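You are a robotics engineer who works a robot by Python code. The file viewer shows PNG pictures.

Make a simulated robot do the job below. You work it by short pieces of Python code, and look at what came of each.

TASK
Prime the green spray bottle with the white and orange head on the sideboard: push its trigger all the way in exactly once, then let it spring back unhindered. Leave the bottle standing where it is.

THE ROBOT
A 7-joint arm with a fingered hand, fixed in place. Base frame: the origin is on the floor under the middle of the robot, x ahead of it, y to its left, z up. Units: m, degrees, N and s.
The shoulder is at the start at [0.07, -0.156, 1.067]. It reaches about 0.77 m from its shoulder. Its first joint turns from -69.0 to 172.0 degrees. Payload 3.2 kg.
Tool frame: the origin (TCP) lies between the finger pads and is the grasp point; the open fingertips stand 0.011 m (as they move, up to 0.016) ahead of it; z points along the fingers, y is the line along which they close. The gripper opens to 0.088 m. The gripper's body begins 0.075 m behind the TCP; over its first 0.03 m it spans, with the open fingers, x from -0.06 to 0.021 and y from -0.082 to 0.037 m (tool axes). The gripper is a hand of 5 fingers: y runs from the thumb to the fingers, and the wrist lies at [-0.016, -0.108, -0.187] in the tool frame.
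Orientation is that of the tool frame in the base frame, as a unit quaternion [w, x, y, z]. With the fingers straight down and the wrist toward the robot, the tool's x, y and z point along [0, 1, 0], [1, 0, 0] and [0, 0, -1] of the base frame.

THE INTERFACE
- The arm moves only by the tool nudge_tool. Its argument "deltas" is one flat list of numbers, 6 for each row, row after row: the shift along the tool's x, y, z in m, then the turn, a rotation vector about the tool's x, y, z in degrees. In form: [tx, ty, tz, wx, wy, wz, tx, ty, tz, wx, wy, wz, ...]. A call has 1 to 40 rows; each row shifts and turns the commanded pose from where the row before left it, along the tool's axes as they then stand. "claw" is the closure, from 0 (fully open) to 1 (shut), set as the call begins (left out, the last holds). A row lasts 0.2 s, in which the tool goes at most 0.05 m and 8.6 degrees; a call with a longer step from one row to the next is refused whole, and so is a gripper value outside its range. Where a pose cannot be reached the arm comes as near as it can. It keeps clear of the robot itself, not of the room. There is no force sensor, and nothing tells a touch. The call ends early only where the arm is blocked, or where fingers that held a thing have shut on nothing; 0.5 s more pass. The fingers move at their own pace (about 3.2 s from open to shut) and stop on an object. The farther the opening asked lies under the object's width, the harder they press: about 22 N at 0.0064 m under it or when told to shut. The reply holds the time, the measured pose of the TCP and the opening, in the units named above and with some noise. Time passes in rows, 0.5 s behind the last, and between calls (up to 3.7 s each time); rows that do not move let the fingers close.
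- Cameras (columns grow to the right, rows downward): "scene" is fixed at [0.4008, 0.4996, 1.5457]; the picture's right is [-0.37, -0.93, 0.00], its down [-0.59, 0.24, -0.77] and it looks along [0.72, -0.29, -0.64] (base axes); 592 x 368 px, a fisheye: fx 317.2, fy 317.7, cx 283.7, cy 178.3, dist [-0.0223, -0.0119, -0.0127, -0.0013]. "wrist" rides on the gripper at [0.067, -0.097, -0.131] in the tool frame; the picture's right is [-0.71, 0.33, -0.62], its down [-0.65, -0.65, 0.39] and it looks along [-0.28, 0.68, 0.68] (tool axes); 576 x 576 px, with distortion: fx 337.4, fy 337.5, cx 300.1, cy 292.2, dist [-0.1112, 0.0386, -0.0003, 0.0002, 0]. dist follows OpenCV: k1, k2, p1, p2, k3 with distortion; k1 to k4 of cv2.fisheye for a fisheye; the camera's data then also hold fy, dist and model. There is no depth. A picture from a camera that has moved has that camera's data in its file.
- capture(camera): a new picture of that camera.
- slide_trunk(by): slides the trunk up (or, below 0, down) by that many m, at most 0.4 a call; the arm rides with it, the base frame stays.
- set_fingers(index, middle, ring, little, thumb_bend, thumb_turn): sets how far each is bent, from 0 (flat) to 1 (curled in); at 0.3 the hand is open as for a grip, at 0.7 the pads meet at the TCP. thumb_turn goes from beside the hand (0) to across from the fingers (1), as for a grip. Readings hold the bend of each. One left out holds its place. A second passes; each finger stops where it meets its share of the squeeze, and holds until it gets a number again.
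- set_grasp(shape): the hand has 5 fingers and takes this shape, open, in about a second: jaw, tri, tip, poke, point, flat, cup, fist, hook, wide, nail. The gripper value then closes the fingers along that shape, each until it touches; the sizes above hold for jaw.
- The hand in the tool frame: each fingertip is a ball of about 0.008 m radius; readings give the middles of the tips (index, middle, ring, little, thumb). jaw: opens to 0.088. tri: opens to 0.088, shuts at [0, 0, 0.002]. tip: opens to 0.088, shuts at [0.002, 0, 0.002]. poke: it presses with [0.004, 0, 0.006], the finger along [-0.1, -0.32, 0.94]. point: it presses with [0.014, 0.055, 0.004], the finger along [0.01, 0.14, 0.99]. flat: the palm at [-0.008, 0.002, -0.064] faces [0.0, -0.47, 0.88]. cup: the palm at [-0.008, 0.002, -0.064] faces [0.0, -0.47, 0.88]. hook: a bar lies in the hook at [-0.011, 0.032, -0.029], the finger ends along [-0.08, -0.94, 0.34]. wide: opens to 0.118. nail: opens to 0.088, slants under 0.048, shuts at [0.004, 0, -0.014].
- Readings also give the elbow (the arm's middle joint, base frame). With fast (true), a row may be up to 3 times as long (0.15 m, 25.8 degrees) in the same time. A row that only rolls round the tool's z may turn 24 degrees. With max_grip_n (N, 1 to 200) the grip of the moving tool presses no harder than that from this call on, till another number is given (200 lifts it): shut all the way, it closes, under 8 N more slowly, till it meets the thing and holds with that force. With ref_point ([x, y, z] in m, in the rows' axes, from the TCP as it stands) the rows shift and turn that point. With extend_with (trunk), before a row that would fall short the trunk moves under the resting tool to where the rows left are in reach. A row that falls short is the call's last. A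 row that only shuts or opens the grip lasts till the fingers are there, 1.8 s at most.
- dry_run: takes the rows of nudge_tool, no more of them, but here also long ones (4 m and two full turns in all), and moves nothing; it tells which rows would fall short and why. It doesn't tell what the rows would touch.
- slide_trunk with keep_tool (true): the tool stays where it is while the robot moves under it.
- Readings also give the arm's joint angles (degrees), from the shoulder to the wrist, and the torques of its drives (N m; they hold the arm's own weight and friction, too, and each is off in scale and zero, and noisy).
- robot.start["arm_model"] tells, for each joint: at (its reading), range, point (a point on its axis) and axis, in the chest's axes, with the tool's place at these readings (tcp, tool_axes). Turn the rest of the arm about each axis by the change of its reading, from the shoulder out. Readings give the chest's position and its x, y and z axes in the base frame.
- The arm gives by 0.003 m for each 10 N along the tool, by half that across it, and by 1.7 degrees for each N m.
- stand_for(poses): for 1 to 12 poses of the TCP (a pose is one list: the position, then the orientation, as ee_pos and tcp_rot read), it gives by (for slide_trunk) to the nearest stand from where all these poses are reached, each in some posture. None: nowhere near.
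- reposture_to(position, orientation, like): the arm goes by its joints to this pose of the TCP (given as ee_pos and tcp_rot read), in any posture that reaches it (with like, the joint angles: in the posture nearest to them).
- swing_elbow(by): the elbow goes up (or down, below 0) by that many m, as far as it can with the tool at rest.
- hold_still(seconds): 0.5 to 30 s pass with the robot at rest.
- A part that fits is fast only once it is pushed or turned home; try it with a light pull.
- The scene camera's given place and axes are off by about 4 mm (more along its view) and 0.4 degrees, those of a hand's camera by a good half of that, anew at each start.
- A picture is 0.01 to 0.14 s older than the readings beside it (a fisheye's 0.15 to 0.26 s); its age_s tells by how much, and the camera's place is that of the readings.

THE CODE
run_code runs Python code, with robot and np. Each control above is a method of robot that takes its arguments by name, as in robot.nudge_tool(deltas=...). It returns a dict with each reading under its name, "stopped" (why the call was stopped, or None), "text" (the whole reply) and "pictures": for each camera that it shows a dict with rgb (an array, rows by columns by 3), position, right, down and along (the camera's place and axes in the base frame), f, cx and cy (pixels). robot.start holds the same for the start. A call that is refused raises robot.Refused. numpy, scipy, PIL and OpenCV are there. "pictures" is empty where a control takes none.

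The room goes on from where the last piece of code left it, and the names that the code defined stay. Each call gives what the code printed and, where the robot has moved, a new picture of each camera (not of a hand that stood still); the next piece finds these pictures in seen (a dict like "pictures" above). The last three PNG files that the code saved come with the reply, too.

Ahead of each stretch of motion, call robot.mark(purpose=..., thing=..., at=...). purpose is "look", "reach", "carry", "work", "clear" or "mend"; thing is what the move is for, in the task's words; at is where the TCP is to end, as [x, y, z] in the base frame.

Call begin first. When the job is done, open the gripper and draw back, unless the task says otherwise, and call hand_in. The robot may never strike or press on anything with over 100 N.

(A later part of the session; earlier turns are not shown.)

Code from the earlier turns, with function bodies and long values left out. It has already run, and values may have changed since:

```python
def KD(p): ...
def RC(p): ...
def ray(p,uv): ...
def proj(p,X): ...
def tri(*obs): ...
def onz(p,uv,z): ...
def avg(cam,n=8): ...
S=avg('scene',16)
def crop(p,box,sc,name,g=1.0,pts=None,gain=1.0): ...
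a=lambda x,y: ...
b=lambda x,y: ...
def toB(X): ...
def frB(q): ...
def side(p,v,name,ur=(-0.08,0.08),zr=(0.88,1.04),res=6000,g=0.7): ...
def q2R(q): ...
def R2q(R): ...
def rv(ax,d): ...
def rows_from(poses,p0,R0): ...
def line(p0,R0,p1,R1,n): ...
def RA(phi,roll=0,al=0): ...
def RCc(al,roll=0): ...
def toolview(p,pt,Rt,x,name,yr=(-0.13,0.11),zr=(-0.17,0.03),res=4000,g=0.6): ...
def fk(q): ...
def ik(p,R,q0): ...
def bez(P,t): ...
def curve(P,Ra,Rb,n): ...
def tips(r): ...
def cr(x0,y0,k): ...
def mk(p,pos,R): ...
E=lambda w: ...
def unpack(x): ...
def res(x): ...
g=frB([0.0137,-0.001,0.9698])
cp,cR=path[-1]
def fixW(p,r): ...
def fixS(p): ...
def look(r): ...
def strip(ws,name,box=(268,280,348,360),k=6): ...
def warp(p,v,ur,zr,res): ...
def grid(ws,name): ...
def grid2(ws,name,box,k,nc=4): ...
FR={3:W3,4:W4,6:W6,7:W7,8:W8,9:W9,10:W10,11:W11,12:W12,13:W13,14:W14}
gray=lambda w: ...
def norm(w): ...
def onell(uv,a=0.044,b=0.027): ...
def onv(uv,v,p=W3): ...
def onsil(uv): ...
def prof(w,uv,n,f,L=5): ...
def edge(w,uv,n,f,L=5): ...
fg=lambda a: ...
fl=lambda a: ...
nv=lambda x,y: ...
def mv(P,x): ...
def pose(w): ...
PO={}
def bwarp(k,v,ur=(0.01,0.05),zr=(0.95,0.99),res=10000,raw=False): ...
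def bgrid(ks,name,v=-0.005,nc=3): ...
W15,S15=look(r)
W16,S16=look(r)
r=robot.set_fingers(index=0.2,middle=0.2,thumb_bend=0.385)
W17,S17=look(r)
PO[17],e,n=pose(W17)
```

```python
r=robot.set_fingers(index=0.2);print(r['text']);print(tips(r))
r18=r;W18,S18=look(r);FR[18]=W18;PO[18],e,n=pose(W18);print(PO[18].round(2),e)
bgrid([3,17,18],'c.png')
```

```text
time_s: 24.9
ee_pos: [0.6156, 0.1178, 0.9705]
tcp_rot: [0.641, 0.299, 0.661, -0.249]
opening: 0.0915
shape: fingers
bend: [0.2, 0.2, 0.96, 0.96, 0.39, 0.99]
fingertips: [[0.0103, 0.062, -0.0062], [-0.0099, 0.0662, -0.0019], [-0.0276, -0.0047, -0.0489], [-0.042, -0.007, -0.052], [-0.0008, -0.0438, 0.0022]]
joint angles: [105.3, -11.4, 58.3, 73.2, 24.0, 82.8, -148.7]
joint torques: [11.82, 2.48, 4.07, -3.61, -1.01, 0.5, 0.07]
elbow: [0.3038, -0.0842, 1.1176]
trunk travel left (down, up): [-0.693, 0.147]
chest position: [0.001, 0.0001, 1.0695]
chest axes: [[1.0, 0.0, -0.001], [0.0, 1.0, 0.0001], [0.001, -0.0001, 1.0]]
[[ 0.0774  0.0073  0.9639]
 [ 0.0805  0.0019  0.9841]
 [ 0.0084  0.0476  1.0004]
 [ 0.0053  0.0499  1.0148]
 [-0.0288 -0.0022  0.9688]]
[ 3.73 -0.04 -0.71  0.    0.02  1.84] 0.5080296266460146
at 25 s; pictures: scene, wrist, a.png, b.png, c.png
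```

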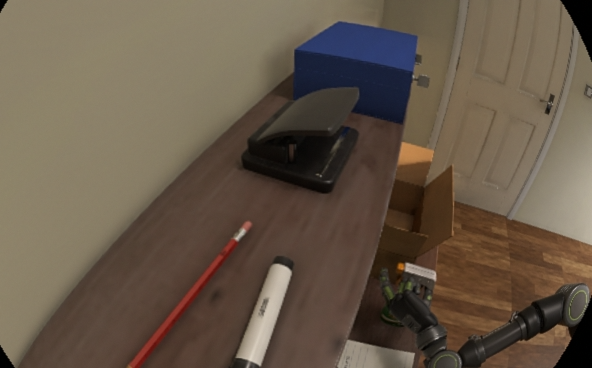

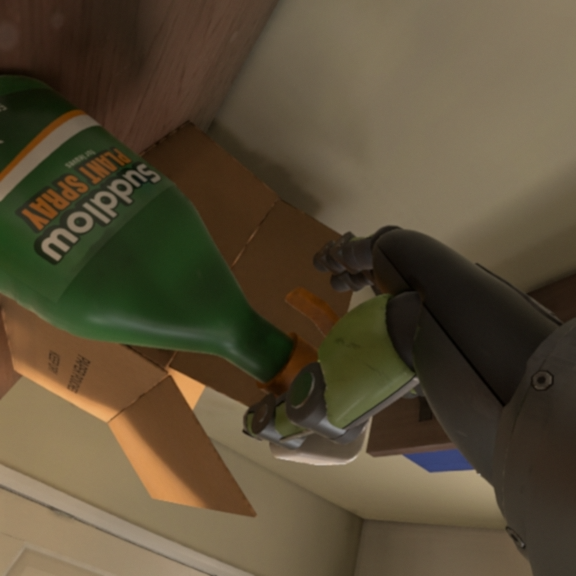

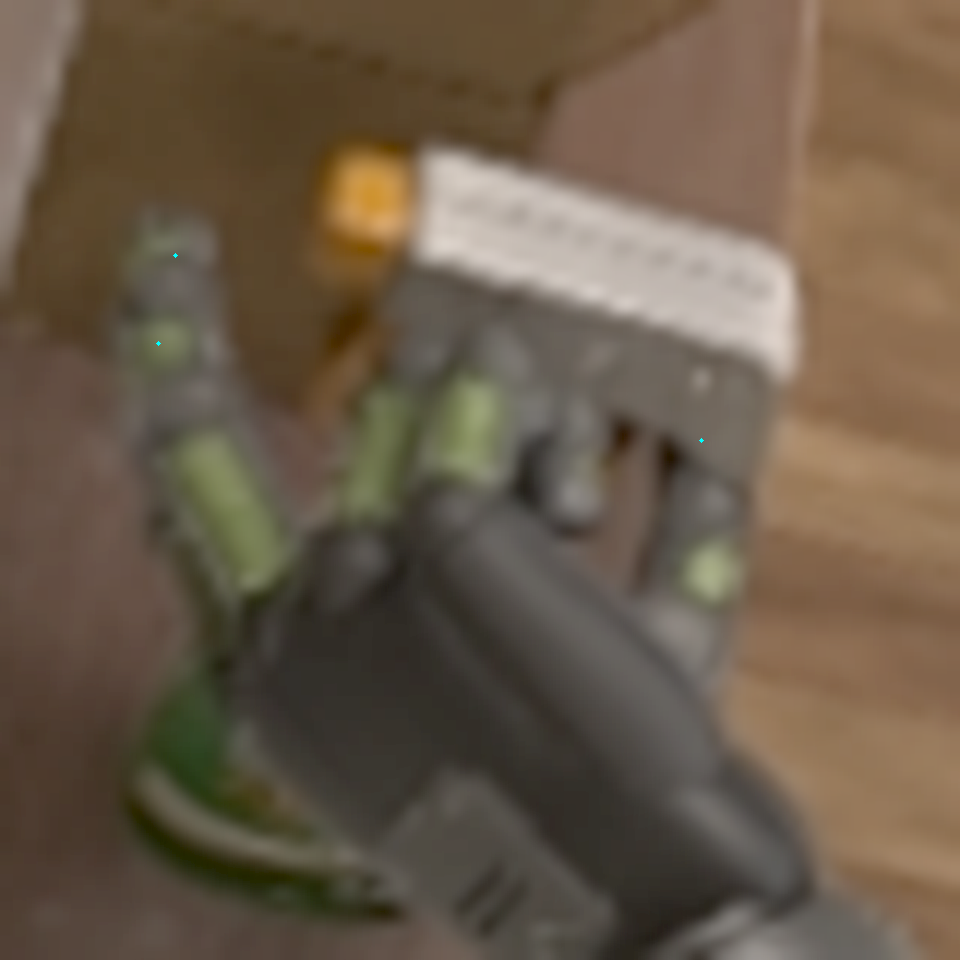

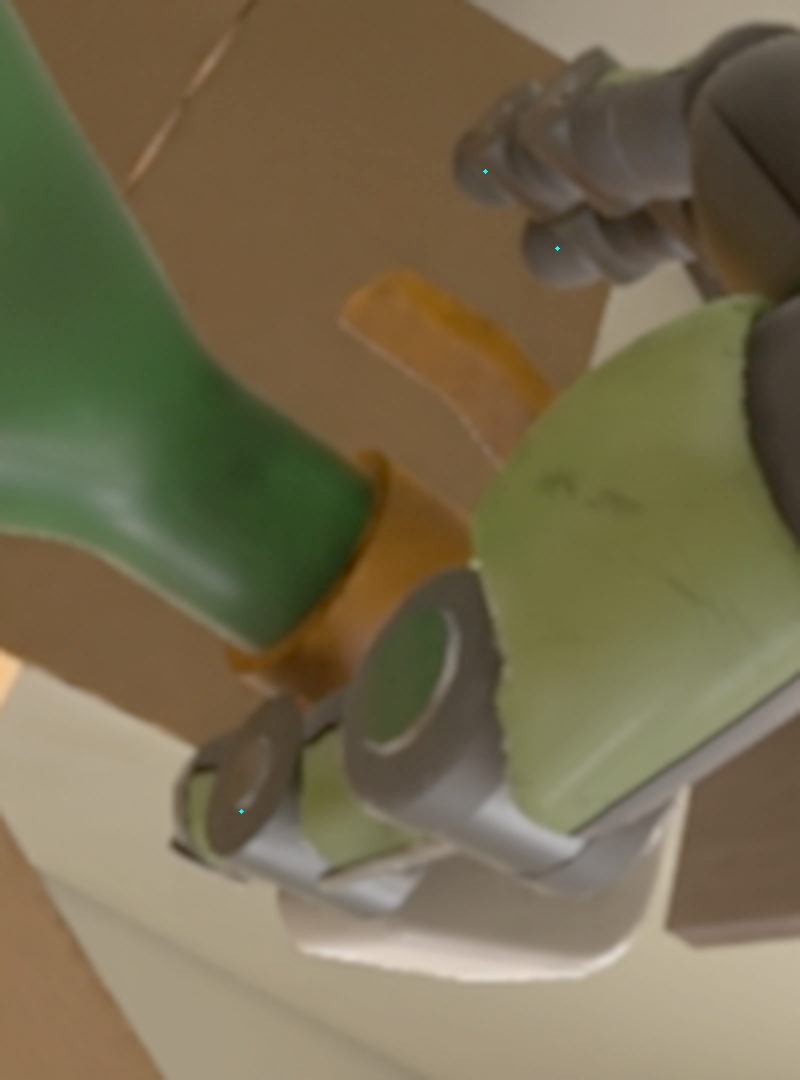

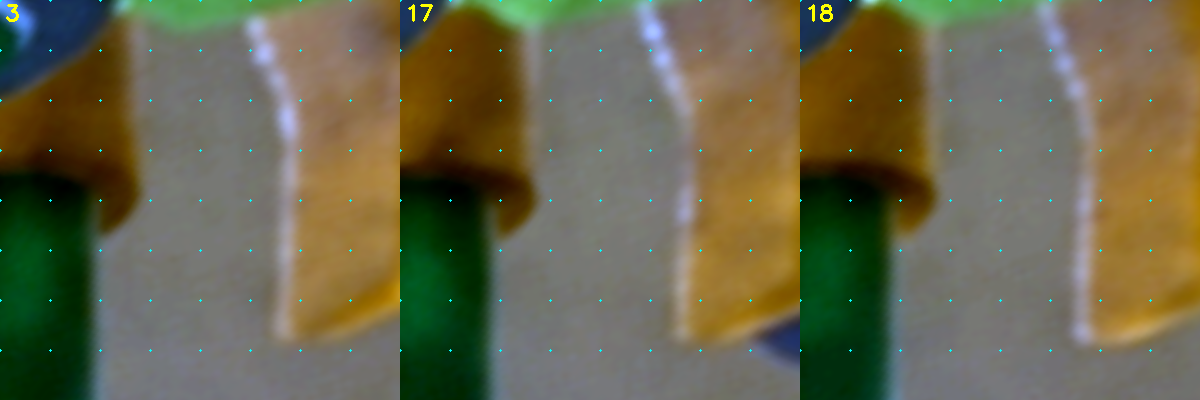

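```python
e1=frB([0.0137,0.04,0.969]);e2=frB([-0.08,0.095,1.0]);R2=RA(25,0,-8)
path=[(frB([0.0137,0.004,0.9685]),cR),(frB([0.0137,0.013,0.968]),cR),(frB([0.0137,0.026,0.968]),cR),(e1,cR)]+curve([e1,frB([0.0137,0.09,0.972]),e2],cR,R2,7)
d=robot.dry_run(deltas=rows_from(path,cp,cR));print(d['text']);assert d['text'].startswith('every')
robot.mark(purpose='clear',thing='green spray bottle',at=[float(x) for x in e2])
r=robot.nudge_tool(deltas=rows_from(path,cp,cR));print(r['text']);cp,cR=path[-1];print(tips(r))
S19=avg('scene',12);strip([S,S19],'a.png',(330,140,470,368),4)
```

```text
every row is in reach
fingertips at the last pose, as now bent (base frame): [[0.525, 0.167, 0.995], [0.536, 0.158, 1.01], [0.459, 0.145, 1.046], [0.458, 0.141, 1.061], [0.447, 0.094, 1.001]]
time_s: 28.1
ee_pos: [0.4799, 0.1216, 1.0012]
tcp_rot: [0.481, 0.381, 0.752, -0.241]
opening: 0.0914
shape: fingers
bend: [0.2, 0.2, 0.96, 0.96, 0.39, 0.99]
fingertips: [[0.0103, 0.062, -0.0062], [-0.0099, 0.0662, -0.0019], [-0.028, -0.005, -0.0482], [-0.042, -0.007, -0.052], [-0.0008, -0.0438, 0.0022]]
joint angles: [113.9, -4.9, 78.3, 95.8, 47.3, 102.1, -143.4]
joint torques: [9.37, 3.13, 5.07, -2.84, -1.09, 0.29, 0.1]
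elbow: [0.2978, -0.1082, 1.1603]
joints allow a turn about the tool's z of: [40.0, -30.0]
trunk travel left (down, up): [-0.693, 0.147]
chest position: [0.0005, -0.0001, 1.0661]
chest axes: [[1.0, 0.0, -0.0007], [0.0, 1.0, 0.0001], [0.0007, -0.0001, 1.0]]
[[-0.0172  0.0989  0.9947]
 [-0.0147  0.0861  1.0112]
 [-0.0809  0.1296  1.0469]
 [-0.0833  0.1274  1.0612]
 [-0.1237  0.1007  1.0008]]
at 28 s; pictures: scene, wrist, a.png
```

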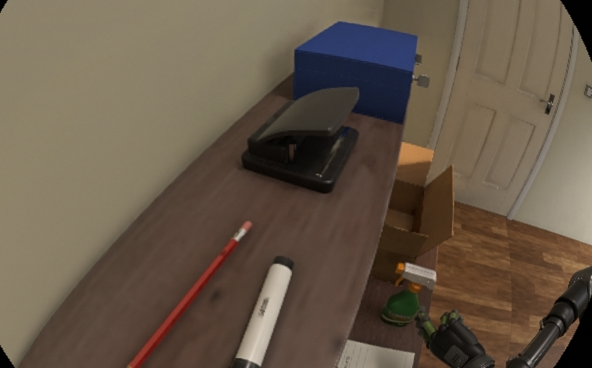

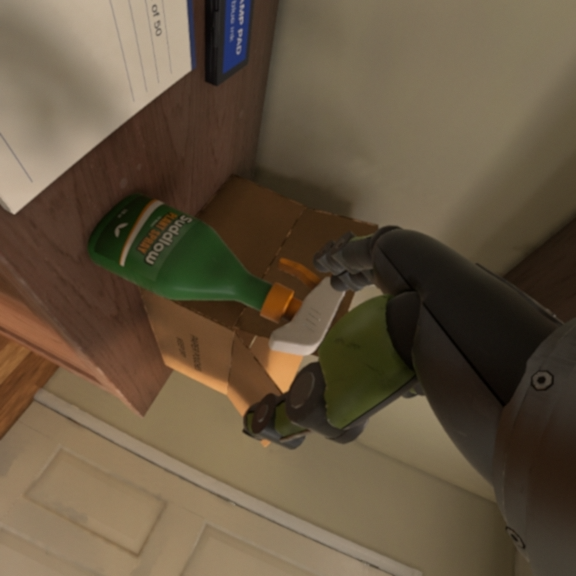

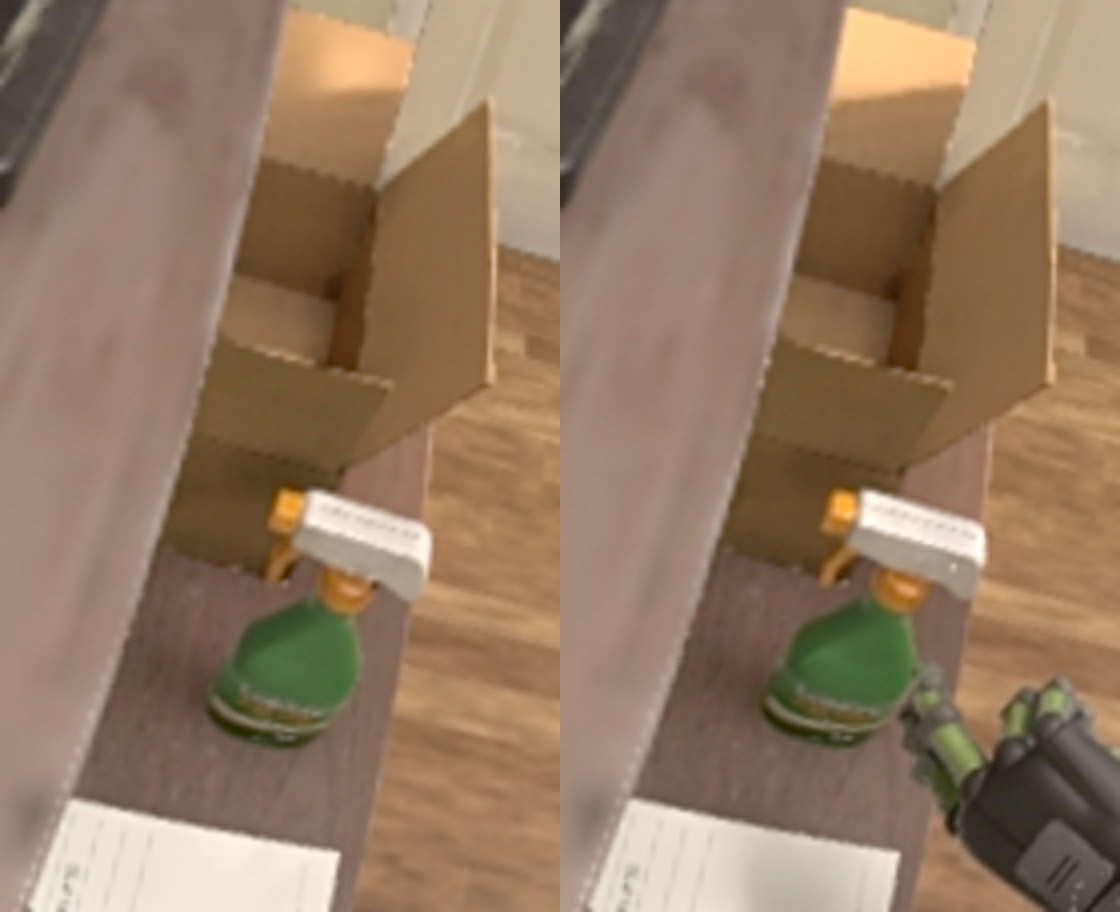

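Request:
hand_in()

```text
Handed in.
```

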